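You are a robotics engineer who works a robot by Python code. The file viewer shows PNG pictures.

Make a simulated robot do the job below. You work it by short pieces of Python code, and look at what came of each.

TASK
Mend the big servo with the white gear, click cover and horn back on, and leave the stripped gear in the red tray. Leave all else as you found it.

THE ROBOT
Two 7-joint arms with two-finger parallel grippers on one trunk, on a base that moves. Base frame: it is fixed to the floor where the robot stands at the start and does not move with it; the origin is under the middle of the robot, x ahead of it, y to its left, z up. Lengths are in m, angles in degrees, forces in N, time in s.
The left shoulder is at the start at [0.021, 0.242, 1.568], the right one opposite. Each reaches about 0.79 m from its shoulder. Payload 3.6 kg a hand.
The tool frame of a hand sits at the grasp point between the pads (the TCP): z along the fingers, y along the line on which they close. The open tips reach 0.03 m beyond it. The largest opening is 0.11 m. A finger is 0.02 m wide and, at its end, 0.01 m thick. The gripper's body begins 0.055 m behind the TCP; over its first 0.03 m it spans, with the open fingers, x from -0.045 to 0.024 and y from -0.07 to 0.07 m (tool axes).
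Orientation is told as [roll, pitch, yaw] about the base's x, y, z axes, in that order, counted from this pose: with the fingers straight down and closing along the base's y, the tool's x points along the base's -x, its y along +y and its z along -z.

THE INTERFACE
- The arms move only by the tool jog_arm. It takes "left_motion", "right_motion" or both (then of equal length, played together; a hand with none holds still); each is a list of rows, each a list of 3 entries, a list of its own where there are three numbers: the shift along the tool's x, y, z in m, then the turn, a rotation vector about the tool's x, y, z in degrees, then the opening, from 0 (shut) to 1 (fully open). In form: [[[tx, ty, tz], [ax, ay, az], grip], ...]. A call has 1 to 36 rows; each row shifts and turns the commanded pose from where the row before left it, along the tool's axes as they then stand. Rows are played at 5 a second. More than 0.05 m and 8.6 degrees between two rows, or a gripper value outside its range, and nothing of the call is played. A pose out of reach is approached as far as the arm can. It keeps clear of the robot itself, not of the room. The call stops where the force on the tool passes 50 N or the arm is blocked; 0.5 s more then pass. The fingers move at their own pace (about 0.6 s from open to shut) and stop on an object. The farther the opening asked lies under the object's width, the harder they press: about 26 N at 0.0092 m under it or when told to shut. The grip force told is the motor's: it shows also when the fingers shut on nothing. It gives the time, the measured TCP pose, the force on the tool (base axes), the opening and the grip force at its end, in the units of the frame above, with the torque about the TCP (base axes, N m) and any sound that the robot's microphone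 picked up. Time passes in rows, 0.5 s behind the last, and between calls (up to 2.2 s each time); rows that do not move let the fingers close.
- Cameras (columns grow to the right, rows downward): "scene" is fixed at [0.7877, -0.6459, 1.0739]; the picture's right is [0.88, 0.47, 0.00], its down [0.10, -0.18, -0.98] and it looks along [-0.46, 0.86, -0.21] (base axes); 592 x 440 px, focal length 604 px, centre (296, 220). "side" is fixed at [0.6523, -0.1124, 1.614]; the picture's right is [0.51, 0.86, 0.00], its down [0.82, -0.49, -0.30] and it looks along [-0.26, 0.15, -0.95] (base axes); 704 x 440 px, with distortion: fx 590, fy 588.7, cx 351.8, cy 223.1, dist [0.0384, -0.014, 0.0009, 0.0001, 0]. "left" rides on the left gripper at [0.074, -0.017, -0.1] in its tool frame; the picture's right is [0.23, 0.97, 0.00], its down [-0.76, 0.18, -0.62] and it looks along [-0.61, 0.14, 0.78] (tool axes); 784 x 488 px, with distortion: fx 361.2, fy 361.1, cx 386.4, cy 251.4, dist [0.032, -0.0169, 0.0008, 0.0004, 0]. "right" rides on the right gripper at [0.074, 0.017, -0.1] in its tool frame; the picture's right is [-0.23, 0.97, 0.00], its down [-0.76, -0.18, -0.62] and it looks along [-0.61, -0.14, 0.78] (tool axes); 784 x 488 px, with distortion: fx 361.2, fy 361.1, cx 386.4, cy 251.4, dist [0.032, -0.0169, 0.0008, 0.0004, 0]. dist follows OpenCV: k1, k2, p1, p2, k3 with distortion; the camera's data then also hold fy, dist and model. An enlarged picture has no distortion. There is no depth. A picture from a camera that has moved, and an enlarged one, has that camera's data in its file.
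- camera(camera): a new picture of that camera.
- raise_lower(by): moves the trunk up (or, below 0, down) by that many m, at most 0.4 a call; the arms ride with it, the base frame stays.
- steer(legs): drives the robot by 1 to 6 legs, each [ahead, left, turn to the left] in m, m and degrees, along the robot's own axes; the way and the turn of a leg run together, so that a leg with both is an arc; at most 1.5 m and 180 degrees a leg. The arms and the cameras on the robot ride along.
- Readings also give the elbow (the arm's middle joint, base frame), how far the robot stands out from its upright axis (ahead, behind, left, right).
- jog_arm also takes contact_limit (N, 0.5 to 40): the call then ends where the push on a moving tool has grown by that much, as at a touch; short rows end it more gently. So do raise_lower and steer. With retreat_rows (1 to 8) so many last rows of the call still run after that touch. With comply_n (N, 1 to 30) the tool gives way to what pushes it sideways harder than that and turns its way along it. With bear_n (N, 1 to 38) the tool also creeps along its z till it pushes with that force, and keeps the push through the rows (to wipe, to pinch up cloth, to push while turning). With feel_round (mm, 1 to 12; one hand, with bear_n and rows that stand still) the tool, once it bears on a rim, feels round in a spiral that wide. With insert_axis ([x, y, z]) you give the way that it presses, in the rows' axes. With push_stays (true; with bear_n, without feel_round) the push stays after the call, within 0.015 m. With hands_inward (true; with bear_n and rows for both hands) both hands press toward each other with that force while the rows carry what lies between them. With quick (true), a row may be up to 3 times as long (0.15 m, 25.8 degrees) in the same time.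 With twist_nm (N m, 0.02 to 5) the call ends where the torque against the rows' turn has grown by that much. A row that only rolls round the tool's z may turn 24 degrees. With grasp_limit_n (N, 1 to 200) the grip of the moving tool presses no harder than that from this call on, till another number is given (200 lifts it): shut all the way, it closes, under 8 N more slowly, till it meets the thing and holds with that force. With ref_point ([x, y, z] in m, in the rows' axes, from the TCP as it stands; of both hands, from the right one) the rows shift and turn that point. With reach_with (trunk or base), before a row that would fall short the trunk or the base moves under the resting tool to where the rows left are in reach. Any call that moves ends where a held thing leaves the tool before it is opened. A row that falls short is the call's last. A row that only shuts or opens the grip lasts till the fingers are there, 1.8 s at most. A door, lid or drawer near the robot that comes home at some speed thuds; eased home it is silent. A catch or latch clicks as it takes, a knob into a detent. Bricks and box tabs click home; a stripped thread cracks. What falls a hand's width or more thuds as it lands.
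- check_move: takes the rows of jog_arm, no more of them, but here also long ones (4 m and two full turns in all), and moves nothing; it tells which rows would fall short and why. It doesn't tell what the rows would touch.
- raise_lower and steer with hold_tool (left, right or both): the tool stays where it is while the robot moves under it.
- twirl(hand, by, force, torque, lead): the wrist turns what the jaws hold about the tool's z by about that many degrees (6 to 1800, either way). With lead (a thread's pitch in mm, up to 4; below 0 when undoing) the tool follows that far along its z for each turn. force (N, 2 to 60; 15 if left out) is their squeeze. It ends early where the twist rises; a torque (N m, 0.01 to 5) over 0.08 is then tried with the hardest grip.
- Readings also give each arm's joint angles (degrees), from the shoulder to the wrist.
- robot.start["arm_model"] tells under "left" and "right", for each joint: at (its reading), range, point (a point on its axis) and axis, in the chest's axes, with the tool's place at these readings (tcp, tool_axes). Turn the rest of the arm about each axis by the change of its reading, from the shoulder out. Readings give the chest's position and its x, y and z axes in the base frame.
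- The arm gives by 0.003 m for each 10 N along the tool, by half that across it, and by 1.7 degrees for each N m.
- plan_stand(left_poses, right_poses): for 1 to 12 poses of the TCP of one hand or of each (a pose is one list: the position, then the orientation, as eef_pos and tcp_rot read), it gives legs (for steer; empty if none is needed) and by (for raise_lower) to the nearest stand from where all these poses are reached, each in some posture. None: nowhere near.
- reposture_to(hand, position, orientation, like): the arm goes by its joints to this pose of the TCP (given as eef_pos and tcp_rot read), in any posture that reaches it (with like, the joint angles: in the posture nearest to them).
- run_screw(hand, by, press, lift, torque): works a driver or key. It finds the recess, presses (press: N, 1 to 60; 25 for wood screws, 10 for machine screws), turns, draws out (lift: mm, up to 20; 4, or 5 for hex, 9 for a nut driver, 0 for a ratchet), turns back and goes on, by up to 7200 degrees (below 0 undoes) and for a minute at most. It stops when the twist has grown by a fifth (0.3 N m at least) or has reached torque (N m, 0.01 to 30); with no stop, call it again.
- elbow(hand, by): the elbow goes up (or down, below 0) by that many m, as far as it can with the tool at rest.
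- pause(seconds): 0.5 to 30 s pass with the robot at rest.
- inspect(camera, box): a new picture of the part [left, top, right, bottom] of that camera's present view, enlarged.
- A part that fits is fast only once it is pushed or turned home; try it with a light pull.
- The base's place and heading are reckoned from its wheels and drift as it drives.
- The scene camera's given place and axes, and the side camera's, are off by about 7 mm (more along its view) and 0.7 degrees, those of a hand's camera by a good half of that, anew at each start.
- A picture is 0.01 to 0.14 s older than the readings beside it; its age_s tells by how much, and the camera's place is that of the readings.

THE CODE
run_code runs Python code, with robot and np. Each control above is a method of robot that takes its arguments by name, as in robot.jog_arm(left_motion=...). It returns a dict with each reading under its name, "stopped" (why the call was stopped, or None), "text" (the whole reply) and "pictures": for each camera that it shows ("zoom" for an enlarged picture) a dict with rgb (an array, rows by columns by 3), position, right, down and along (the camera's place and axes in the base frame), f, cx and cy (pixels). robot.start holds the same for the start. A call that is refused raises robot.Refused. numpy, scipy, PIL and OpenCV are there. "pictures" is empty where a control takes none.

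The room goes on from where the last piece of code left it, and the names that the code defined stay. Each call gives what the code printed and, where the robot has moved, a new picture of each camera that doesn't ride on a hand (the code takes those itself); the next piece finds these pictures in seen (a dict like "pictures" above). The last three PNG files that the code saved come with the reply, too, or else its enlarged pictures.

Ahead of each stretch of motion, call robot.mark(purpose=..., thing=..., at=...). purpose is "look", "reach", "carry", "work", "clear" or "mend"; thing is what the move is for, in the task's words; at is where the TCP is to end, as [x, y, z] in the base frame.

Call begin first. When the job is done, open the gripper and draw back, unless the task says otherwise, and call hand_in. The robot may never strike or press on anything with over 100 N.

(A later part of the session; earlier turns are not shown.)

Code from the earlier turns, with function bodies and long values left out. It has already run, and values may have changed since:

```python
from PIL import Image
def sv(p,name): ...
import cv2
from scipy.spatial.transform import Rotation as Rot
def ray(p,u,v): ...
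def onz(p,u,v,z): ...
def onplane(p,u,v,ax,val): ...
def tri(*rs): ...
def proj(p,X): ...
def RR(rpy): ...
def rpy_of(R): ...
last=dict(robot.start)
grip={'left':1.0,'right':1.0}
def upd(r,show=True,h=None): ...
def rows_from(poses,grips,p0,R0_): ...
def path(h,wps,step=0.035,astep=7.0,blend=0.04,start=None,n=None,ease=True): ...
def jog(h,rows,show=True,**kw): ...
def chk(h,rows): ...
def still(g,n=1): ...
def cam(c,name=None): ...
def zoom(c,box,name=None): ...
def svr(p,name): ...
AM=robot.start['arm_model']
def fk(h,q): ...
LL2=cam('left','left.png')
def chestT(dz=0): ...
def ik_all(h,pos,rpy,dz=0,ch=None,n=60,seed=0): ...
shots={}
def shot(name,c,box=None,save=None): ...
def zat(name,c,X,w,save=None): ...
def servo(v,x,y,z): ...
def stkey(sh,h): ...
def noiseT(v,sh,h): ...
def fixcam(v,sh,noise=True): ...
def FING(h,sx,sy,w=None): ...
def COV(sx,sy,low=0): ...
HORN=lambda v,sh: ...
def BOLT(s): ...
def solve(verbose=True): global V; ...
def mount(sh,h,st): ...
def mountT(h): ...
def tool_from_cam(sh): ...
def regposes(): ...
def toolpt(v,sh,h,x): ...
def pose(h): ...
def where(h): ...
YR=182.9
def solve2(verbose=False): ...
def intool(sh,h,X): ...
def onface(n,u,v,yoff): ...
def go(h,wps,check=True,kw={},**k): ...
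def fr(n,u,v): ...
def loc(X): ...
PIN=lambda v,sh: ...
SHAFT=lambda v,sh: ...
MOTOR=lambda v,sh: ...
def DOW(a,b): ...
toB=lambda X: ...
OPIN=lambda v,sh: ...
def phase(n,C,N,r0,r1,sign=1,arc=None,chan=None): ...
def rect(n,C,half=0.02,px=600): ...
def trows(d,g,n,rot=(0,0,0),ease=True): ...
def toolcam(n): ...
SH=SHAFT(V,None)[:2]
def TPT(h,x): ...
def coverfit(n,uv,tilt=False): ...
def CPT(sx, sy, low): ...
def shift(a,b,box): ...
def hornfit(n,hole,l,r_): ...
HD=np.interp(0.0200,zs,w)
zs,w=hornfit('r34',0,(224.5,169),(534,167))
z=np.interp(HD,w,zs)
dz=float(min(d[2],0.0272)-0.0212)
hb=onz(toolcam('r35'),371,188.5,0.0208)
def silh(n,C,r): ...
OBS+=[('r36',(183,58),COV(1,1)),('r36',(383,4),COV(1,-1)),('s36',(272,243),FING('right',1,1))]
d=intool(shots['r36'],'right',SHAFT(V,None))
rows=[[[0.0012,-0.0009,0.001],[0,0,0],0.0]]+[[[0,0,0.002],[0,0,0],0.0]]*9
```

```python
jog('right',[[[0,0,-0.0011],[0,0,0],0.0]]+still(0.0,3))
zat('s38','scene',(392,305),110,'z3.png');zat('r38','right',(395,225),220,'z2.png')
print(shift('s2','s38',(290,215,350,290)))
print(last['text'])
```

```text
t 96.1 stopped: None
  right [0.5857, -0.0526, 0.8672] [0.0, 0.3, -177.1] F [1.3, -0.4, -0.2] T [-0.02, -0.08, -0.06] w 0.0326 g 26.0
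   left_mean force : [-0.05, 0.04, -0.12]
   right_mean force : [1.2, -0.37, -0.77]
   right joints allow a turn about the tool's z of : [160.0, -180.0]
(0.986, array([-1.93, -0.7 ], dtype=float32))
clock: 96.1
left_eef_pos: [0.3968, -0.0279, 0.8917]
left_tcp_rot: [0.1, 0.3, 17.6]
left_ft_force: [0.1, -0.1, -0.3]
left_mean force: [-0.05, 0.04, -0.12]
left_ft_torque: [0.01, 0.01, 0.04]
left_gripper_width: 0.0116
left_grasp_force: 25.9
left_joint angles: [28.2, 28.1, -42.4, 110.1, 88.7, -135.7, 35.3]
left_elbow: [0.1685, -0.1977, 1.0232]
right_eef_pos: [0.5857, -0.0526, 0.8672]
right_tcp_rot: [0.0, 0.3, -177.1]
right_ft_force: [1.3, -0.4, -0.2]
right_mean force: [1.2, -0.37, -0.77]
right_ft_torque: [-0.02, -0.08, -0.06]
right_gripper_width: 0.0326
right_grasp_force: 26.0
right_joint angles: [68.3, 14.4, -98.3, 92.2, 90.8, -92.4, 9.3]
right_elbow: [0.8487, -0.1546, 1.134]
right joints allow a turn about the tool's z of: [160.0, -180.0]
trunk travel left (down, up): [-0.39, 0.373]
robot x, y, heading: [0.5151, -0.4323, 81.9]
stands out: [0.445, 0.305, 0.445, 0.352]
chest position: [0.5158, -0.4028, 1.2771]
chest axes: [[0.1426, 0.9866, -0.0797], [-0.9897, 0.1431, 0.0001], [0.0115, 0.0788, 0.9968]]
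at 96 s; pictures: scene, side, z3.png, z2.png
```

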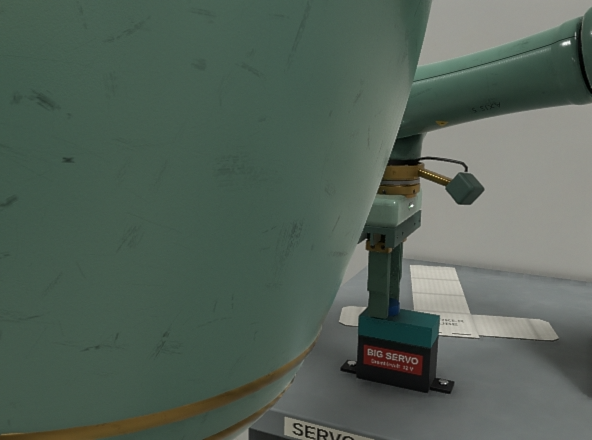

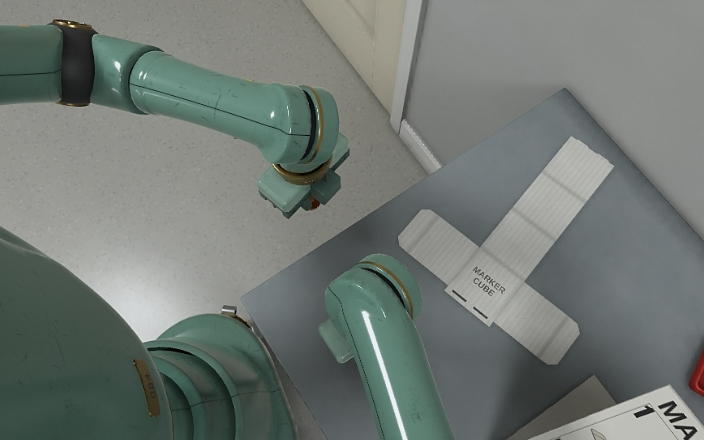

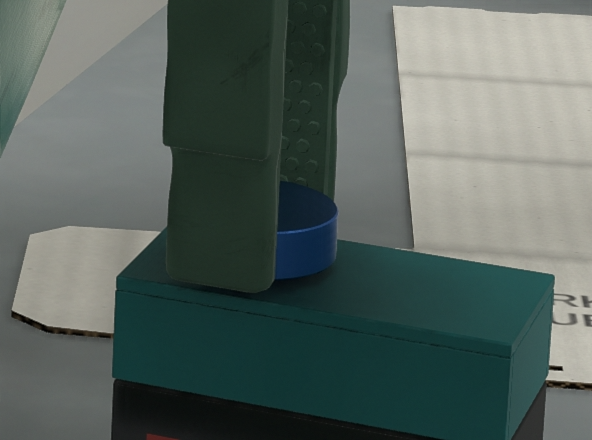

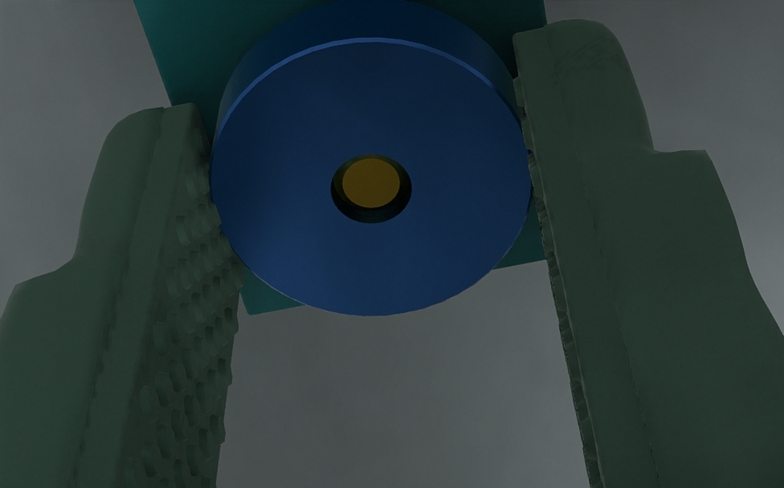

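```python
jog('right',[[[0,0,-0.0010],[0,0,0],0.0]]+still(0.0,2))
zat('s39','scene',(392,305),110,'z3.png');zat('r39','right',(395,225),220,'z2.png')
print('horn vs start',shift('s2','s39',(290,215,350,290)),'shaft in horn',shift('r37','r39',(338,153,405,213)),'cover',shift('s2','s39',(480,255,570,380)))
```

```text
t 96.9 stopped: None
  right [0.5856, -0.0526, 0.8687] [0.0, 0.1, -177.1] F [-0.2, 0.5, 0.1] T [0.03, -0.02, 0.0] w 0.0326 g 26.5
   left_mean force : [0.03, -0.08, -0.04]
   right_mean force : [-0.04, 0.19, -0.68]
   right joints allow a turn about the tool's z of : [160.0, -180.0]
   heard : pop
horn vs start (0.909, array([-1.62, -0.96], dtype=float32)) shaft in horn (0.891, array([ 1.29, -8.77], dtype=float32)) cover (0.999, array([0.04, 0.05], dtype=float32))
at 97 s; pictures: scene, side, z3.png, z2.png
```

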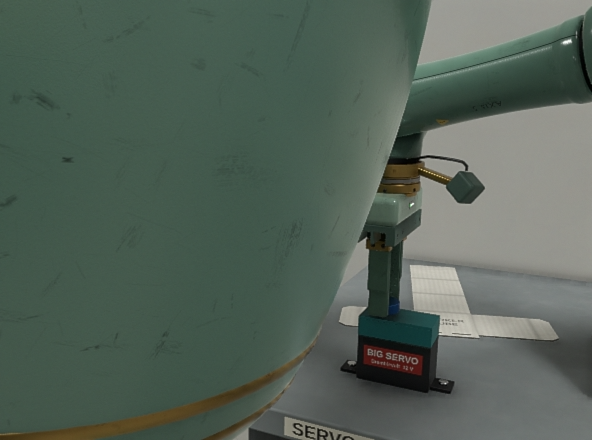

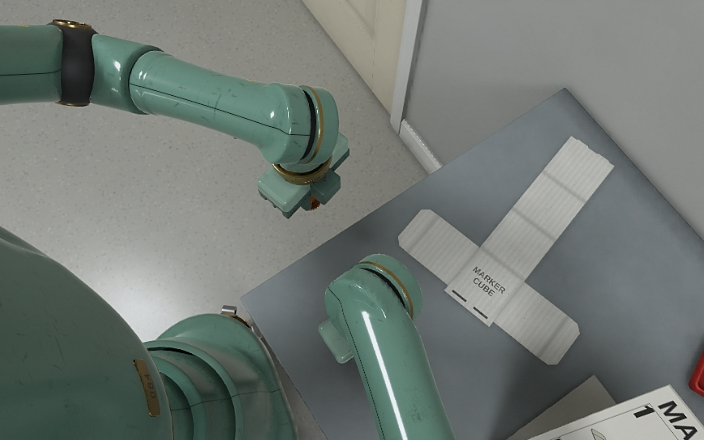

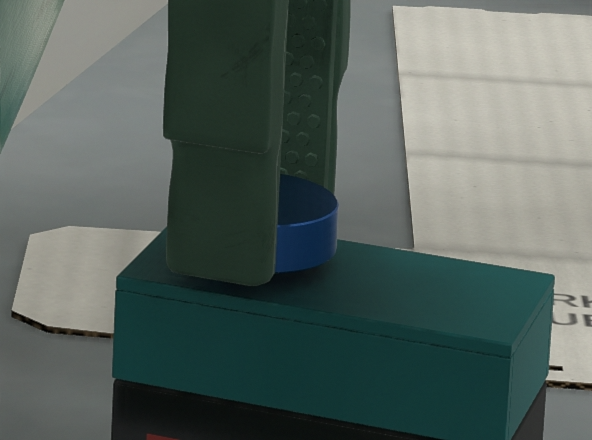

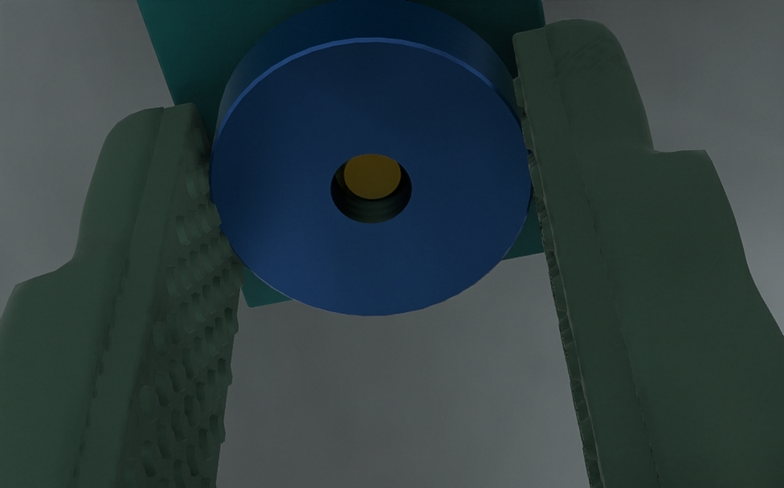

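```python
robot.mark(purpose='mend',thing='horn',at=[*SH,0.8665])
jog('right',trows([0.0002,0,-0.009],0.0,3));where('right')
zat('s40','scene',(392,305),110,'z1.png')
jog('right',[[[0,0,0.002],[0,0,0],0.0]]*9,contact_limit=14);where('right')
zat('s41','scene',(392,305),110,'z3.png');zat('r41','right',(395,225),220,'z2.png')
print('horn vs start',shift('s2','s41',(290,215,350,290)),'shaft in horn',shift('r37','r41',(338,153,405,213)),'cover',shift('s2','s41',(480,255,570,380)))
```

```text
t 97.8 stopped: None
  right [0.586, -0.0549, 0.8776] [0.0, 0.2, -177.1] F [-0.4, -1.0, 1.1] T [-0.02, -0.02, 0.02] w 0.0326 g 25.6
   right joints allow a turn about the tool's z of : [160.0, -180.0]
  cam-pose right [ 0.5857 -0.0556  0.8781] [  -0.07   -0.05 -177.13]
t 100.2 stopped: stopped in row 9 (right hand): the force on the tool changed by as much as was asked; the commanded pose now lies on the row's line, as far along as the tool got
  right [0.5864, -0.054, 0.8663] [0.0, 0.2, -177.1] F [1.2, 0.4, -0.7] T [0.02, 0.01, 0.02] w 0.0326 g 25.9
   right joints allow a turn about the tool's z of : [160.0, -180.0]
   heard : snap
   stopped in row 9 (right hand) : the force on the tool changed by as much as was asked; the commanded pose now lies on the row's line, as far along as the tool got
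  cam-pose right [ 0.5861 -0.0544  0.8649] [   0.05    0.01 -177.11]
horn vs start (0.977, array([ 0.53, -0.34], dtype=float32)) shaft in horn (0.993, array([-0.27,  5.02], dtype=float32)) cover (0.999, array([0.04, 0.04], dtype=float32))
at 100 s; pictures: scene, side, z1.png, z3.png, z2.png
```

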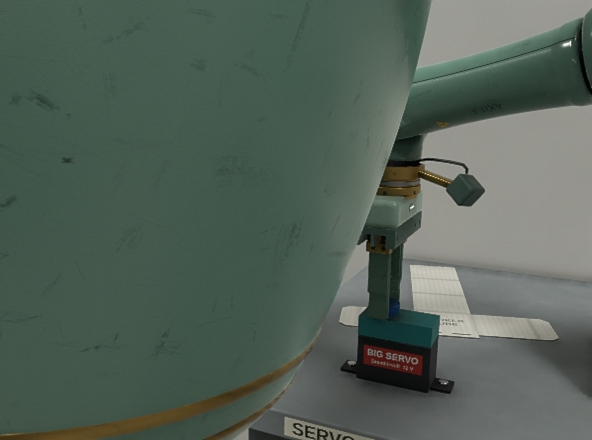

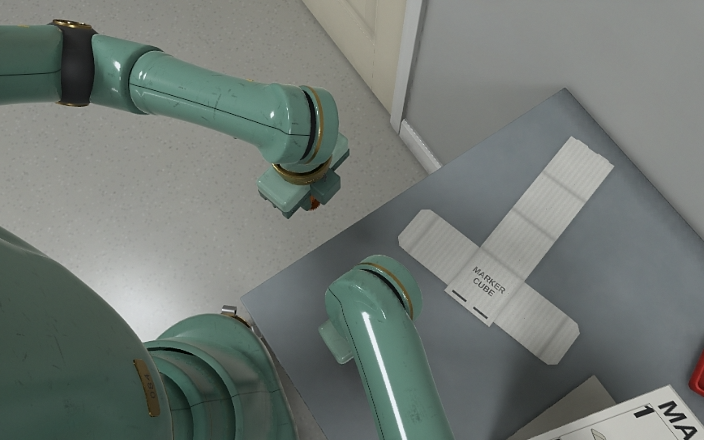

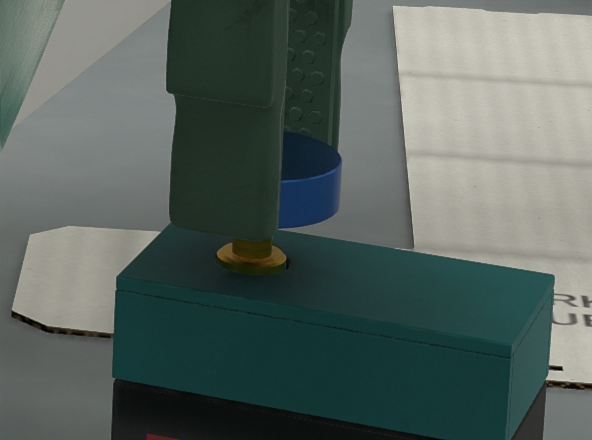

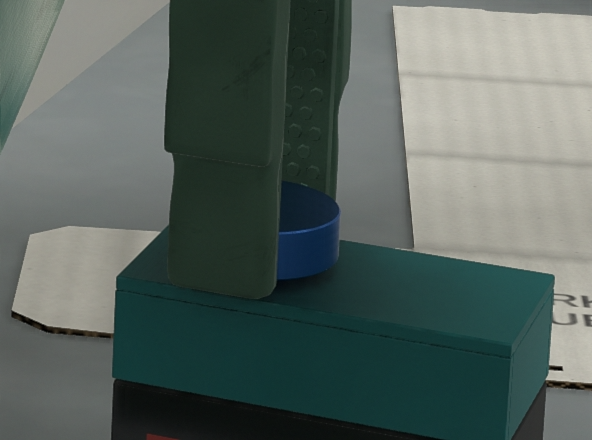

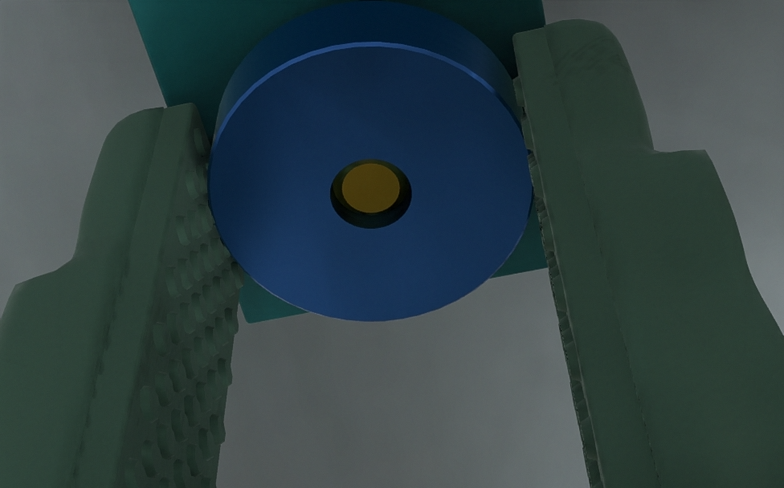

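```python
robot.mark(purpose='work',thing='horn',at=[*SH,0.866])
jog('right',[[[0,0,-0.0005],[0,0,0],0.0]]+still(0.0,3))
zat('s42','scene',(392,305),110,'z3.png');zat('r42','right',(395,225),220,'z2.png')
print('horn vs start',shift('s2','s42',(290,215,350,290)),'shaft in horn',shift('r41','r42',(338,158,405,218)),'cover',shift('s2','s42',(480,255,570,380)))
```

```text
t 101.0 stopped: None
  right [0.5863, -0.0535, 0.8667] [0.1, 0.1, -177.1] F [-0.3, -1.9, -1.7] T [-0.02, -0.01, -0.01] w 0.0326 g 25.4
   left_mean force : [-0.02, -0.1, -0.23]
   right_mean force : [-0.04, -0.51, -0.72]
   right joints allow a turn about the tool's z of : [160.0, -180.0]
horn vs start (0.96, array([ 0.06, -2.17], dtype=float32)) shaft in horn (0.999, array([ 0.01, -0.01], dtype=float32)) cover (0.999, array([0.05, 0.03], dtype=float32))
at 101 s; pictures: scene, side, z3.png, z2.png
```

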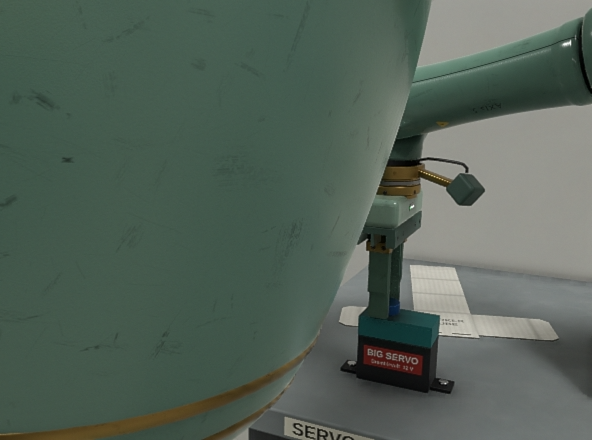

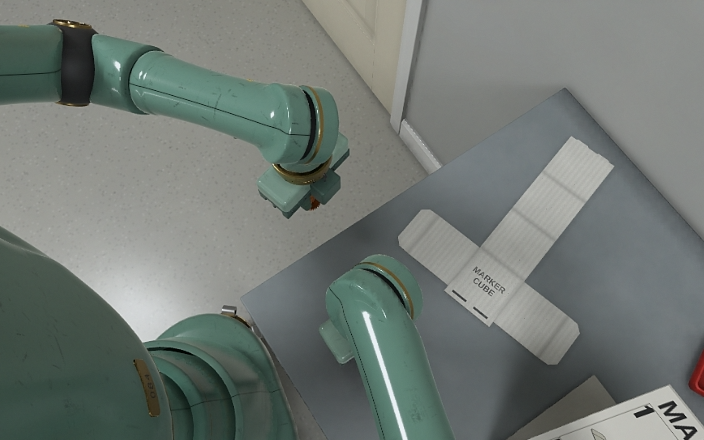

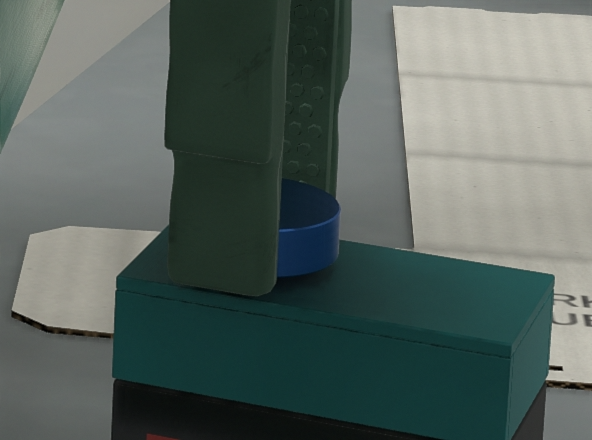

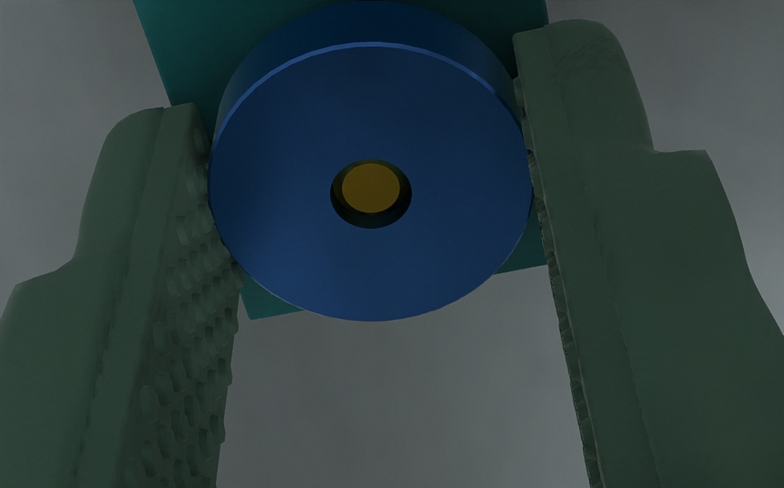

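```python
robot.mark(purpose='clear',thing='horn',at=[0.74,-0.12,0.95])
jog('right',still(0.55,1))
rr=path('right',[([0.586,-0.054,0.93],[0,0,YR],0.6),([0.74,-0.12,0.95],[0,0,150],0.8)],step=0.03,blend=0.03)
rl=path('left',[([0.39,-0.02,0.925],[0,0,75],0.0)],n=len(rr))
t=robot.check_move(left_motion=rl,right_motion=rr)['text'];print(len(rr),t,max(np.linalg.norm(r[1]) for r in rl))
if 'every row is in reach' in t:
    upd(robot.jog_arm(left_motion=rl,right_motion=rr));grip.update(right=0.8);print(last['text'])
shot('s43','scene',[335,290,460,400]);shot('t43','side',[325,298,435,398])
Image.fromarray(np.hstack([shots['ZC']['rgb'],shots['s43']['rgb']]).astype(np.uint8)).save('z1.png')
print('horn',shift('ZC','s43',(170,20,320,115)),shift('ZS','t43',(235,80,360,210)))
shot('t43b','side',[644,320,704,410],'z2.png')
ll=dict(LL2);ll['cam']='left';c=fixcam(V,ll,noise=False)
print([onz(c,u,v,.775) for u,v in [(0,304),(40,292),(0,335),(14,341)]],onz(c,64,238,.765))
Image.fromarray(LL2['rgb'].astype(np.uint8)).crop((0,220,130,380)).resize((650,800),Image.BICUBIC).save('z3.png')
```

```text
t 101.6 stopped: None
  right [0.5853, -0.0516, 0.8671] [0.1, 0.1, -177.1] F [0.3, -1.0, 1.0] T [-0.01, 0.02, 0.02] w 0.0611 g 0.1
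   left_mean force : [0.46, -0.41, -0.02]
   right_mean force : [0.5, -0.64, -0.36]
   right joints allow a turn about the tool's z of : [160.0, -180.0]
9 every row is in reach 7.19026596445401
t 104.4 stopped: None
  left [0.3893, -0.0184, 0.9261] [0.1, 0.1, 74.9] F [-0.7, -0.5, -0.4] T [-0.02, 0.01, -0.04] w 0.0116 g 25.4
  right [0.7411, -0.1197, 0.949] [0.0, 0.2, 150.2] F [0.7, 0.5, -0.3] T [0.04, 0.03, 0.03] w 0.0892 g 0.1
   left joints allow a turn about the tool's z of : [270.0, -70.0]
   right joints allow a turn about the tool's z of : [130.0, -210.0]
clock: 104.4
left_eef_pos: [0.3893, -0.0184, 0.9261]
left_tcp_rot: [0.1, 0.1, 74.9]
left_ft_force: [-0.7, -0.5, -0.4]
left_ft_torque: [-0.02, 0.01, -0.04]
left_gripper_width: 0.0116
left_grasp_force: 25.4
left_joint angles: [34.6, 32.1, -45.1, 112.4, 98.0, -138.2, 98.4]
left_elbow: [0.1546, -0.173, 1.0462]
right_eef_pos: [0.7411, -0.1197, 0.949]
right_tcp_rot: [0.0, 0.2, 150.2]
right_ft_force: [0.7, 0.5, -0.3]
right_ft_torque: [0.04, 0.03, 0.03]
right_gripper_width: 0.0892
right_grasp_force: 0.1
right_joint angles: [77.9, 48.1, -99.5, 125.4, 96.4, -94.7, 40.4]
right_elbow: [0.9999, -0.2332, 1.2058]
left joints allow a turn about the tool's z of: [270.0, -70.0]
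right joints allow a turn about the tool's z of: [130.0, -210.0]
trunk travel left (down, up): [-0.39, 0.373]
robot x, y, heading: [0.5151, -0.4323, 81.9]
stands out: [0.446, 0.305, 0.465, 0.521]
chest position: [0.5156, -0.4028, 1.2775]
chest axes: [[0.1426, 0.9866, -0.0794], [-0.9897, 0.1431, -0.0001], [0.0113, 0.0786, 0.9968]]
horn (0.923, array([ 0.6 , -0.36], dtype=float32)) (0.656, array([ 0.57, -0.1 ], dtype=float32))
[array([0.9221, 0.3078, 0.775 ]), array([0.855, 0.278, 0.775]), array([0.96  , 0.3786, 0.775 ]), array([0.9465, 0.3915, 0.775 ])] [0.7925 0.1894 0.765 ]
at 104 s; pictures: scene, side, z1.png, z2.png, z3.png
```

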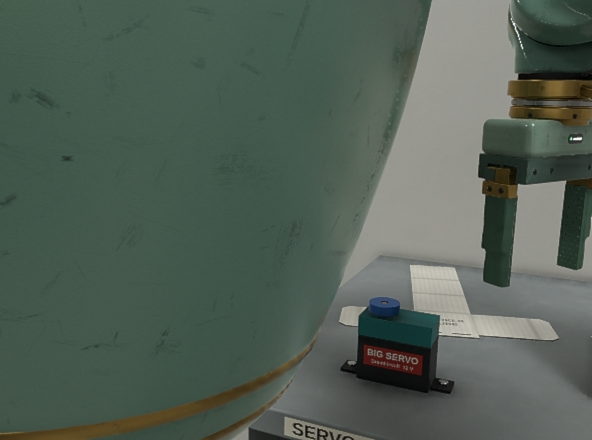

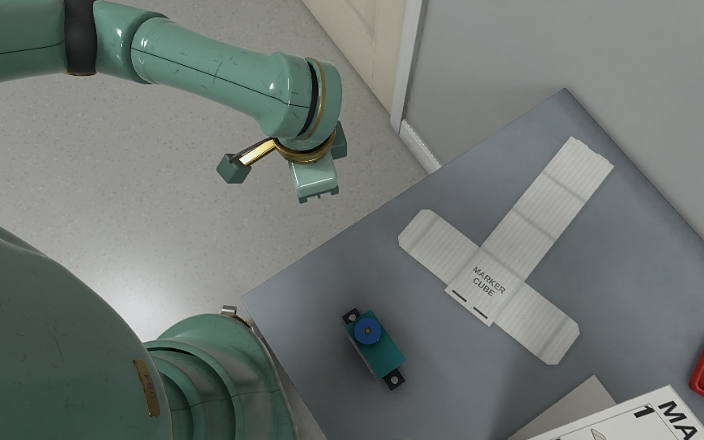

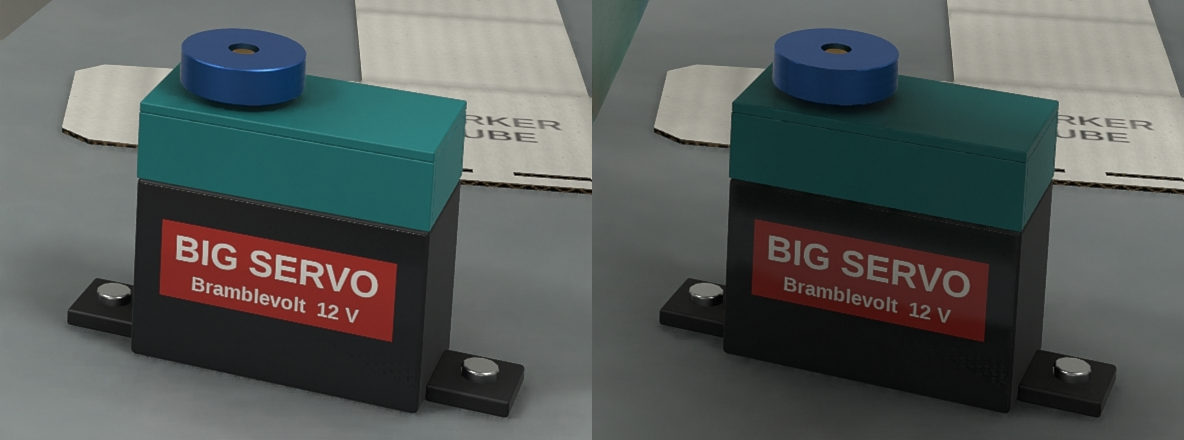

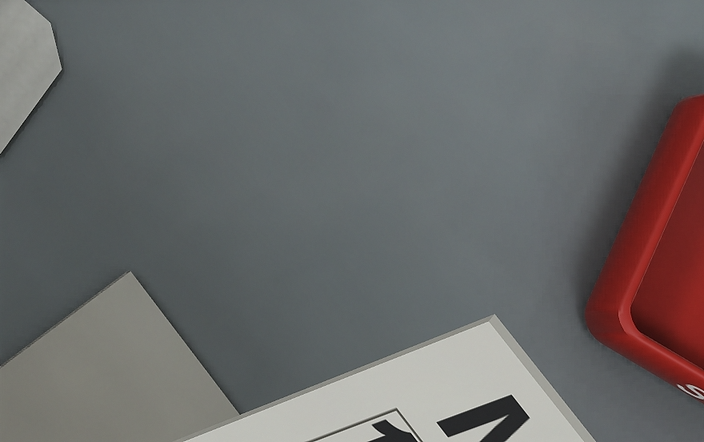

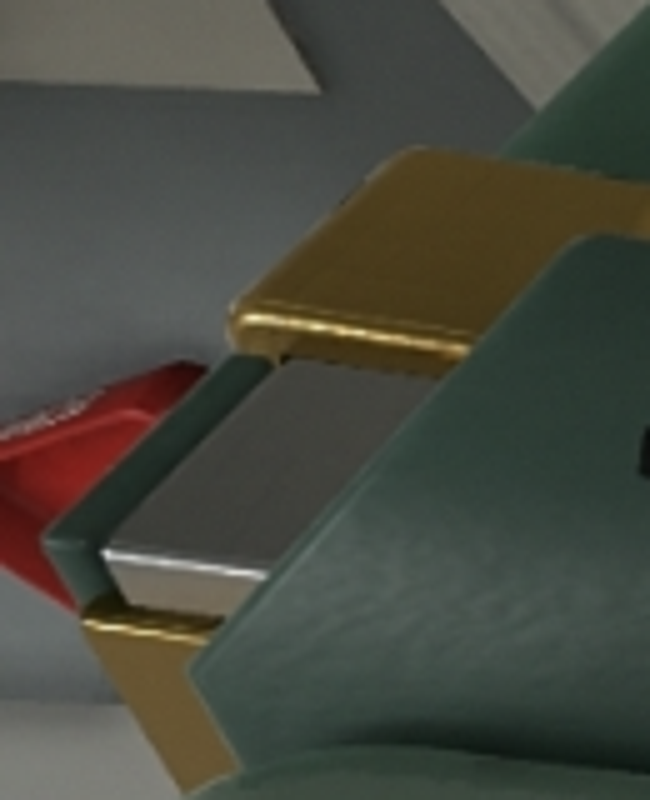

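```python
def R2(a): a=np.radians(a);return np.array([[np.cos(a),-np.sin(a)],[np.sin(a),np.cos(a)]])
def leg(a,b):
    t=b[2]-a[2];v=R2(-a[2]-t/2)@(np.array(b[:2])-a[:2])/np.sinc(np.radians(t)/2/np.pi);return [float(v[0]),float(v[1]),float(t)]
def sim(a,legs):
    a=np.array(a,float);out=[]
    for l in legs:
        for i in range(60):
            a[:2]+=R2(a[2]+l[2]/120)@np.array(l[:2])/60;a[2]+=l[2]/60;out.append(a.copy())
    return np.array(out)
foot=np.array([[0.20,-0.17],[0.21,0],[0.20,0.17],[0.16,0.25],[0.10,0.285],[-0.1,0.18],[-0.305,0.07],[-0.305,-0.07],[-0.1,-0.18],[0.10,-0.285],[0.16,-0.25]],np.float32)
legsT=[np.array([x,y]) for x in(.458,.498) for y in (-.125,-.085)]+[np.array([x,y]) for x in (.43,.47) for y in(.365,.405)]
a0=np.array(last['robot x, y, heading'])
rel=lambda X:R2(-a0[2])@(np.array(X)[:2]-a0[:2])
def report(wps):
    ps=[a0]+[np.array(w,float) for w in wps];L=[leg(ps[i],ps[i+1]) for i in range(len(wps))];T=sim(a0,L)
    cl=min(-cv2.pointPolygonTest(foot*1000,tuple(float(x) for x in 1000*R2(-t[2])@(q-t[:2])),True)/1000 for t in T for q in legsT)
    def dtab(p): q=R2(-2.9)@(p-[0.437,-0.179]);return np.hypot(max(-q[0],0),max(-q[1],0))
    wall=lambda p:0.607-(R2(-2.9)@(p-[0.437,-0.179]))[1]
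    el=min(wall(t[:2]+R2(t[2])@rel(last['left_elbow'])) for t in T)
    card=min(np.linalg.norm(t[:2]+R2(t[2])@rel(last[k])-[0.79,0.1]) for t in T for k in('left_eef_pos','right_eef_pos','left_elbow'))
    dirs=[round(float(np.degrees(np.arctan2(*(R2(ps[i+j][2])@L[i][:2])[::-1])))) for i in range(len(L)) for j in(0,1)]
    print(np.round(L,3).tolist(),'leg',round(cl,3),'table',round(min(dtab(t[:2]) for t in T),3),'elbow-wall',round(el,3),'card',round(card,3),dirs,'hand',T[-1,:2]+R2(T[-1,2])@rel(last['left_eef_pos']),'sh',T[-1,:2]+R2(T[-1,2])@[0.05,0.242]);return L
report([[0.22,0.04,-28]])
report([[0.19,-0.27,25],[0.22,0.05,-28]])
report([[0.17,-0.26,25],[0.22,0.05,-28]])
report([[0.18,-0.27,25],[0.215,0.06,-30]])
c=fixcam(V,dict(shots['l_1']))
for u,v in [(40,180),(56,130),(160,130),(163,110),(270,70)]:
    o,d=ray(c,u,v);o2=o[:2]-a0[:2];t=-(o2@d[:2])/(d[:2]@d[:2]);q=o+t*d;print('r',np.linalg.norm(q[:2]-a0[:2]).round(3),q[2].round(3))
A=[0.215,0.06,-30];Rw=Rot.from_euler('z',A[2]-a0[2],degrees=True).as_matrix();c_,Cx=chestT()
ch=(np.r_[A[:2],0]+Rw@(c_-np.r_[a0[:2],0]),Rw@Cx)
for pos,rpy in [([0.89,0.335,0.803],[0,0,0]),([0.885,0.335,0.805],[0,-10,0])]:
    o=ik_all('left',pos,rpy,ch=ch,n=10);print(pos,rpy,len(o))
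    for q,e in o[::3]: print('   ',q.round(0),e.round(3))
```

```text
[[-0.057, 0.65, -109.9]] leg 0.048 table 0.206 elbow-wall 0.139 card 0.161 [177, 67] hand [0.652  0.0174] sh [0.3777 0.2302]
[[-0.066, 0.373, -56.9], [0.022, 0.332, -53.0]] leg 0.064 table 0.205 elbow-wall 0.128 card 0.156 [-178, 125, 111, 58] hand [0.652  0.0274] sh [0.3778 0.2402]
[[-0.07, 0.396, -56.9], [0.043, 0.323, -53.0]] leg 0.064 table 0.205 elbow-wall 0.124 card 0.156 [-178, 125, 107, 54] hand [0.652  0.0274] sh [0.3778 0.2402]
[[-0.072, 0.381, -56.9], [0.021, 0.344, -55.0]] leg 0.073 table 0.21 elbow-wall 0.128 card 0.164 [-177, 126, 111, 56] hand [0.6459 0.0223] sh [0.3793 0.2446]
r 0.108 0.648
r 0.077 0.578
r 0.133 0.457
r 0.115 0.409
r 0.17 -0.023
[0.89, 0.335, 0.803] [0, 0, 0] 6
    [ 38.  35.   3.  35.  55. -93.  27.] [0.615 0.32  1.081]
    [ 54.  51. -75.  35. 110. -70.  31.] [0.641 0.355 1.139]
[0.885, 0.335, 0.805] [0, -10, 0] 4
    [ 32.  55. -40.  56.  81. -69.  42.] [0.598 0.403 1.112]
    [  68.   60. -112.   56.  111.  -43.   38.] [0.645 0.39  1.186]
at 104 s; pictures: none, as the robot has not moved
```

```python
def track(h,q,ch,poses):
    c,Cx=ch;q=np.array(q,float);E=[]
    for pt,Rt in poses:
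        pt=Cx.T@(pt-c);Rt=Cx.T@Rt
        for it in range(4):
            p,R,J=fk(h,q);e=np.r_[pt-p,Rot.from_matrix(Rt@R.T).as_rotvec()];Jm=np.zeros((6,7))
            for i in range(7):
                dq=q.copy();dq[i]+=0.01;p2,R2_,_=fk(h,dq);Jm[:,i]=np.r_[p2-p,Rot.from_matrix(R2_@R.T).as_rotvec()]/0.01
            q=q+np.linalg.pinv(Jm)@e
        E.append(Cx@fk(h,q)[2][3]+c)
    return q,np.array(E)
def poses_of(h,start,wps):
    p,R=start;out=[]
    for r in path(h,wps,start=start,step=0.025):
        p=p+R@r[0];R=R@Rot.from_rotvec(r[1],degrees=True).as_matrix();out.append((p,R))
    return out
print(track('left',[28.2,28.1,-42.4,110.1,88.7,-135.7,35.3],chestT(),poses_of('left',(np.array([.3968,-.0279,.8917]),RR([0,0,17.6])),[([.3893,-.0184,.9261],[0,0,75])]))[0].round(1),last['left_joint angles'])
print(track('right',[68.3,14.4,-98.3,92.2,90.8,-92.4,9.3],chestT(),poses_of('right',(np.array([.586,-.053,.867]),RR([0,0,183])),[([.586,-.054,.93],),([.741,-.12,.949],[0,0,150])]))[0].round(1),last['right_joint angles'])
for A,rpy in [([0.215,0.06,-30],[0,-5,10]),([0.20,0.02,-45],[0,-12,15]),([0.19,0.0,-45],[0,-15,15]),([0.2,0.04,-55],[0,-12,15]),([0.2,-0.03,-30],[0,-22,15])]:
    Rw=Rot.from_euler('z',A[2]-a0[2],degrees=True).as_matrix();mv=lambda X:np.r_[A[:2],0]+Rw@(np.array(X)-np.r_[a0[:2],0])
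    ch=(mv(c_),Rw@Cx);s=(mv(last['left_eef_pos']),Rw@RR(last['left_tcp_rot']))
    q,E=track('left',last['left_joint angles'],ch,poses_of('left',s,[([0.67,0.08,0.91],),([0.70,0.25,0.88],rpy),([0.85,0.32,0.87],),([0.885,0.33,0.805],)]))
    print(A,q.round(0),'elbow max y',E[E[:,1].argmax()].round(3),'end',E[-1].round(3));report([[0.18,-0.28,20],A])
```

```text
[  34.    31.5  -44.1  112.2   97.8 -138.7   98.1] [34.6, 32.1, -45.1, 112.4, 98.0, -138.2, 98.4]
[ 77.3  48.1 -99.  125.2  96.2 -94.8  40.5] [77.9, 48.1, -99.5, 125.4, 96.4, -94.7, 40.4]
[0.215, 0.06, -30] [ 30.  43. -14.  50.  69. -86.  47.] elbow max y [0.512 0.47  1.098] end [0.594 0.364 1.078]
[[-0.098, 0.374, -61.9], [0.005, 0.353, -50.0]] leg 0.073 table 0.21 elbow-wall 0.136 card 0.164 [-173, 125, 109, 59] hand [0.6459 0.0223] sh [0.3793 0.2446]
[0.2, 0.02, -45] [-10.  55.  13.  61.  74. -71.  50.] elbow max y [0.474 0.429 1.133] end [0.581 0.352 1.1  ]
[[-0.098, 0.374, -61.9], [-0.048, 0.314, -65.0]] leg 0.053 table 0.227 elbow-wall 0.215 card 0.174 [-173, 125, 119, 54] hand [ 0.6065 -0.1279] sh [0.4065 0.1558]
[0.19, 0.0, -45] [ -9.  54.  16.  57.  71. -67.  45.] elbow max y [0.45  0.409 1.126] end [0.569 0.33  1.096]
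[[-0.098, 0.374, -61.9], [-0.054, 0.291, -65.0]] leg 0.047 table 0.238 elbow-wall 0.224 card 0.179 [-173, 125, 120, 55] hand [ 0.5965 -0.1479] sh [0.3965 0.1358]
[0.2, 0.04, -55] [-29.  49.  32.  65.  75. -69.  50.] elbow max y [0.467 0.421 1.141] end [0.582 0.353 1.104]
[[-0.098, 0.374, -61.9], [-0.083, 0.335, -75.0]] leg 0.049 table 0.226 elbow-wall 0.225 card 0.15 [-173, 125, 124, 49] hand [ 0.5747 -0.1762] sh [0.4269 0.1379]
[0.2, -0.03, -30] [ 16.  48.  -6.  54.  58. -63.  43.] elbow max y [0.426 0.413 1.105] end [0.543 0.322 1.077]
[[-0.098, 0.374, -61.9], [-0.002, 0.259, -50.0]] leg 0.046 table 0.229 elbow-wall 0.204 card 0.228 [-173, 125, 110, 60] hand [ 0.6309 -0.0677] sh [0.3643 0.1546]
at 104 s; pictures: none, as the robot has not moved
```

```python
wall=lambda p:0.607-(R2(-2.9)@(np.array(p)[:2]-[0.437,-0.179]))[1]
def jac(h,q):
    p,R,_=fk(h,q);Jm=np.zeros((6,7))
    for i in range(7):
        dq=q.copy();dq[i]+=0.01;p2,Rb,_=fk(h,dq);Jm[:,i]=np.r_[p2-p,Rot.from_matrix(Rb@R.T).as_rotvec()]/0.01
    return Jm
def elbow_down(h,q,ch,by):
    c,Cx=ch;q=np.array(q,float);ez=lambda q:(Cx@fk(h,q)[2][3]+c)[2];z0=ez(q);lo,hi=np.array(AM[h]['range']).T
    for i in range(300):
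        n=np.linalg.svd(jac(h,q))[2][-1]*0.7;q2=min([q+n,q-n],key=ez)
        if ez(q2)>ez(q)-2e-5 or ez(q2)<z0-by or (q2<lo+8).any() or (q2>hi-8).any(): break
        q=q2
    return q,z0-ez(q)
def trial(A,pre,rpy,by,mid=[0.18,-0.28,25]):
    Rw=Rot.from_euler('z',A[2]-a0[2],degrees=True).as_matrix();mv=lambda X:np.r_[A[:2],0]+Rw@(np.array(X)-np.r_[a0[:2],0])
    preB=np.r_[a0[:2],0]+Rw.T@(np.array(pre)-np.r_[A[:2],0]);RB=Rw.T@RR(rpy)
    q,E0=track('left',last['left_joint angles'],chestT(),poses_of('left',(np.array(last['left_eef_pos']),RR(last['left_tcp_rot'])),[(preB,RB)]))
    dz=0
    if by: q,dz=elbow_down('left',q,chestT(),by)
    eB=Cx@fk('left',q)[2][3]+c_
    ps=[a0,np.array(mid,float),np.array(A,float)];T=sim(a0,[leg(ps[0],ps[1]),leg(ps[1],ps[2])])
    w1=min(wall(t[:2]+R2(t[2])@rel(eB)) for t in T);H=np.array([t[:2]+R2(t[2])@rel(preB) for t in T]);w2=min(wall(x) for x in H)
    cd=min(np.hypot(max(0.79-x[0],0),max(x[1]-0.165,0)) for x in H)
    q2,E=track('left',q,(mv(c_),Rw@Cx),poses_of('left',(np.array(pre),RR(rpy)),[([0.86,0.325,0.87],),([0.88,0.33,0.805],)]))
    print(A,pre,rpy,'down',round(dz,3),'| drive: elbow-wall',round(w1,3),'hand-wall',round(w2,3),'hand-card',round(cd,3),'| reach: elbow-wall',round(min(wall(e) for e in E),3),q.round(0),q2.round(0),preB.round(3),rpy_of(RB).round(0))
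for A,pre,rpy in [([0.21,0.0,-20],[0.76,0.28,0.90],[0,-20,10]),([0.21,0.0,-20],[0.79,0.29,0.88],[0,-20,10]),([0.21,0.02,-28],[0.77,0.26,0.88],[0,-12,10]),([0.205,-0.04,-20],[0.78,0.28,0.88],[0,-25,15]),([0.21,0.02,-20],[0.79,0.29,0.87],[0,-17,10])]:
    for by in (0,0.1): trial(A,pre,rpy,by)
```

```text
[0.21, 0.0, -20] [0.76, 0.28, 0.9] [0, -20, 10] down 0 | drive: elbow-wall -0.002 hand-wall 0.099 hand-card 0.119 | reach: elbow-wall 0.002 [  6.  53. -11. 105.  65. -95.  79.] [ 33.  38. -19.  50.  55. -68.  40.] [0.128 0.048 0.9  ] [  0. -20. 112.]
[0.21, 0.0, -20] [0.76, 0.28, 0.9] [0, -20, 10] down 0.1 | drive: elbow-wall 0.138 hand-wall 0.099 hand-card 0.119 | reach: elbow-wall 0.125 [   9.   17.   19.  105.   50. -117.   54.] [ 32.  27.   7.  50.  38. -75.  30.] [0.128 0.048 0.9  ] [  0. -20. 112.]
[0.21, 0.0, -20] [0.79, 0.29, 0.88] [0, -20, 10] down 0 | drive: elbow-wall 0.017 hand-wall 0.077 hand-card 0.125 | reach: elbow-wall 0.022 [ 11.  49. -12.  95.  63. -91.  71.] [ 33.  38. -18.  50.  55. -68.  40.] [0.112 0.075 0.88 ] [  0. -20. 112.]
[0.21, 0.0, -20] [0.79, 0.29, 0.88] [0, -20, 10] down 0.089 | drive: elbow-wall 0.195 hand-wall 0.077 hand-card 0.125 | reach: elbow-wall 0.159 [  18.    8.   28.   95.   36. -111.   37.] [ 33.  22.  19.  50.  29. -76.  24.] [0.112 0.075 0.88 ] [  0. -20. 112.]
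[0.21, 0.02, -28] [0.77, 0.26, 0.88] [0, -12, 10] down 0 | drive: elbow-wall 0.0 hand-wall 0.089 hand-card 0.097 | reach: elbow-wall 0.004 [  1.  56.  -7. 103.  73. -96.  83.] [ 26.  45. -13.  53.  65. -78.  44.] [0.099 0.013 0.88 ] [  0. -12. 120.]
[0.21, 0.02, -28] [0.77, 0.26, 0.88] [0, -12, 10] down 0.1 | drive: elbow-wall 0.11 hand-wall 0.089 hand-card 0.097 | reach: elbow-wall 0.102 [   5.   24.   19.  103.   61. -122.   67.] [ 26.  34.  11.  53.  49. -86.  36.] [0.099 0.013 0.88 ] [  0. -12. 120.]
[0.205, -0.04, -20] [0.78, 0.28, 0.88] [0, -25, 15] down 0 | drive: elbow-wall 0.037 hand-wall 0.064 hand-card 0.115 | reach: elbow-wall 0.04 [  5.  52.  -9.  98.  57. -84.  75.] [ 31.  40. -18.  49.  51. -61.  41.] [0.083 0.064 0.88 ] [  0. -25. 117.]
[0.205, -0.04, -20] [0.78, 0.28, 0.88] [0, -25, 15] down 0.1 | drive: elbow-wall 0.192 hand-wall 0.064 hand-card 0.115 | reach: elbow-wall 0.17 [  11.   14.   26.   98.   38. -103.   43.] [ 31.  26.  16.  49.  31. -68.  26.] [0.083 0.064 0.88 ] [  0. -25. 117.]
[0.21, 0.02, -20] [0.79, 0.29, 0.87] [0, -17, 10] down 0 | drive: elbow-wall 0.013 hand-wall 0.088 hand-card 0.125 | reach: elbow-wall 0.017 [ 15.  46. -15.  93.  64. -94.  72.] [ 36.  36. -20.  48.  56. -72.  41.] [0.131 0.08  0.87 ] [  0. -17. 112.]
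[0.21, 0.02, -20] [0.79, 0.29, 0.87] [0, -17, 10] down 0.08 | drive: elbow-wall 0.179 hand-wall 0.088 hand-card 0.125 | reach: elbow-wall 0.146 [  19.    8.   25.   93.   37. -113.   41.] [ 36.  21.  16.  48.  30. -80.  27.] [0.131 0.08  0.87 ] [  0. -17. 112.]
at 104 s; pictures: none, as the robot has not moved
```

```python
A=[0.21,0.015,-20];pre=[0.745,0.265,0.885];rpy=[0,-18,10]
trial(A,pre,rpy,0.08)
Rw=Rot.from_euler('z',A[2]-a0[2],degrees=True).as_matrix()
preB=np.r_[a0[:2],0]+Rw.T@(np.array(pre)-np.r_[A[:2],0]);RB=Rw.T@RR(rpy)
robot.mark(purpose='carry',thing='stripped gear',at=[0.885,0.335,0.805])
go('left',[(preB,RB,0.0)],step=0.04);print(last['left_elbow'])
upd(robot.elbow(hand='left',by=-0.085),h='left');print(last['left_elbow'],last['left_joint angles'],last['stands out'])
L=report([[0.18,-0.28,25],A])
shot('l44','left',None,'left.png')
```

```text
[0.21, 0.015, -20] [0.745, 0.265, 0.885] [0, -18, 10] down 0.08 | drive: elbow-wall 0.093 hand-wall 0.127 hand-card 0.11 | reach: elbow-wall 0.091 [   6.   23.    9.  106.   54. -116.   66.] [ 33.  29.  -1.  49.  43. -76.  35.] [0.16  0.04  0.885] [ -0. -18. 112.]
t 106.5 stopped: None
  left [0.1604, 0.0418, 0.8836] [-0.1, -18.1, 112.2] F [-0.5, -0.2, 0.6] T [0.0, 0.03, 0.0] w 0.0116 g 25.9
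   left joints allow a turn about the tool's z of : [260.0, -140.0]
[0.0565, -0.2728, 1.0704]
t 107.8 stopped: None
  left [0.1603, 0.042, 0.8835] [-0.1, -18.1, 112.2] F [-0.5, -0.2, 0.3] T [-0.01, 0.01, 0.01] w 0.0116 g 25.5
[0.178, -0.292, 0.9839] [7.3, 19.1, 11.4, 105.9, 51.1, -116.6, 62.1] [0.451, 0.305, 0.466, 0.521]
[[-0.08, 0.375, -56.9], [0.044, 0.301, -45.0]] leg 0.058 table 0.217 elbow-wall 0.112 card 0.17 [-176, 127, 107, 62] hand [0.7473 0.2644] sh [0.3397 0.2253]
at 108 s; pictures: scene, side, left.png
```

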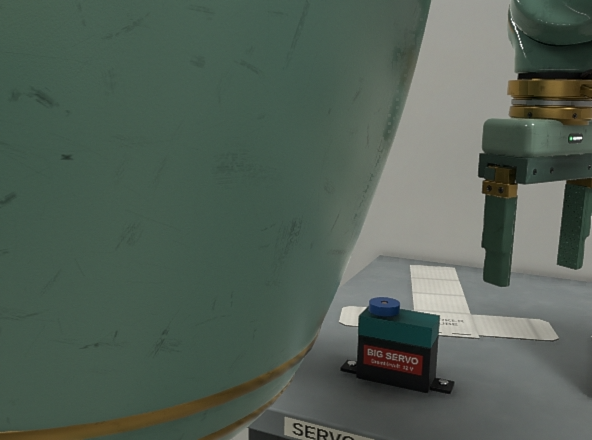

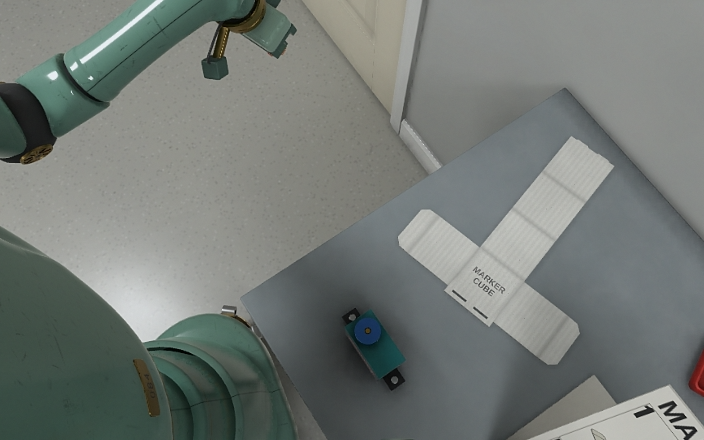

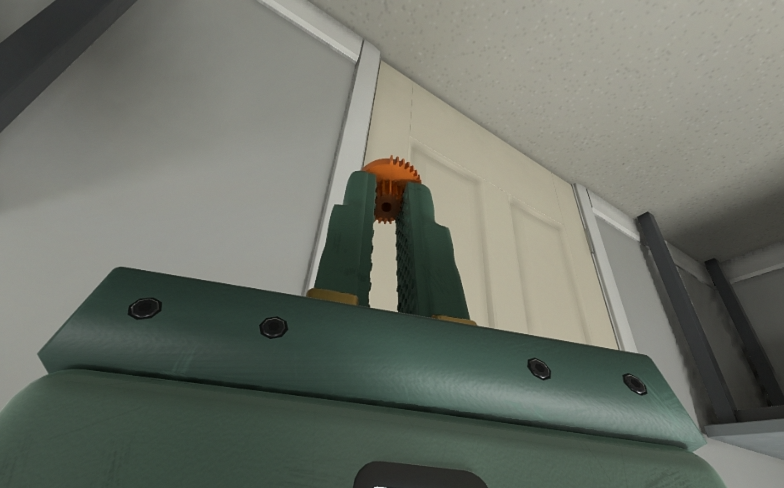

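```python
A=[0.208,0.005,-20]
r=upd(robot.steer(legs=[leg(a0,np.array([0.18,-0.28,25.]))]),h='left');a1=np.array(r['robot x, y, heading']);print(a1)
if r['stopped'] is None and np.linalg.norm(a1[:2]-[0.18,-0.28])<0.05:
    r=upd(robot.steer(legs=[leg(a1,np.array(A))]),h='left');print(r['text'])
shot('l45','left',None,'left.png');shot('r45','right',None,'right.png')
```

```text
t 111.0 stopped: None
  left [0.3635, 0.2738, 0.8837] [-0.1, -18.1, 56.8] F [-0.1, 0.6, -0.3] T [-0.02, 0.03, -0.01] w 0.0116 g 25.9
[ 0.169  -0.2841 26.7   ]
t 113.5 stopped: None
  left [0.7498, 0.2532, 0.8843] [-0.2, -18.2, 10.5] F [-0.1, -0.1, -0.5] T [0.03, -0.01, 0.0] w 0.0116 g 26.5
clock: 113.5
left_eef_pos: [0.7498, 0.2532, 0.8843]
left_tcp_rot: [-0.2, -18.2, 10.5]
left_ft_force: [-0.1, -0.1, -0.5]
left_ft_torque: [0.03, -0.01, 0.0]
left_gripper_width: 0.0116
left_grasp_force: 26.5
left_joint angles: [7.3, 19.1, 11.3, 106.0, 51.1, -116.6, 62.2]
left_elbow: [0.417, 0.304, 0.9843]
right_eef_pos: [0.4746, -0.2827, 0.9501]
right_tcp_rot: [0.1, 0.0, 48.7]
right_ft_force: [1.1, 0.8, -0.7]
right_ft_torque: [0.0, 0.03, 0.01]
right_gripper_width: 0.0892
right_grasp_force: 0.1
right_joint angles: [77.9, 48.2, -99.5, 125.4, 96.4, -94.7, 40.3]
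right_elbow: [0.3096, -0.5142, 1.2041]
trunk travel left (down, up): [-0.39, 0.373]
robot x, y, heading: [0.2124, 0.0056, -19.8]
stands out: [0.451, 0.313, 0.466, 0.522]
chest position: [0.243, -0.0045, 1.2775]
chest axes: [[0.938, -0.3375, -0.0792], [0.3386, 0.9409, 0.0006], [0.0743, -0.0274, 0.9969]]
at 114 s; pictures: scene, side, left.png, right.png
```

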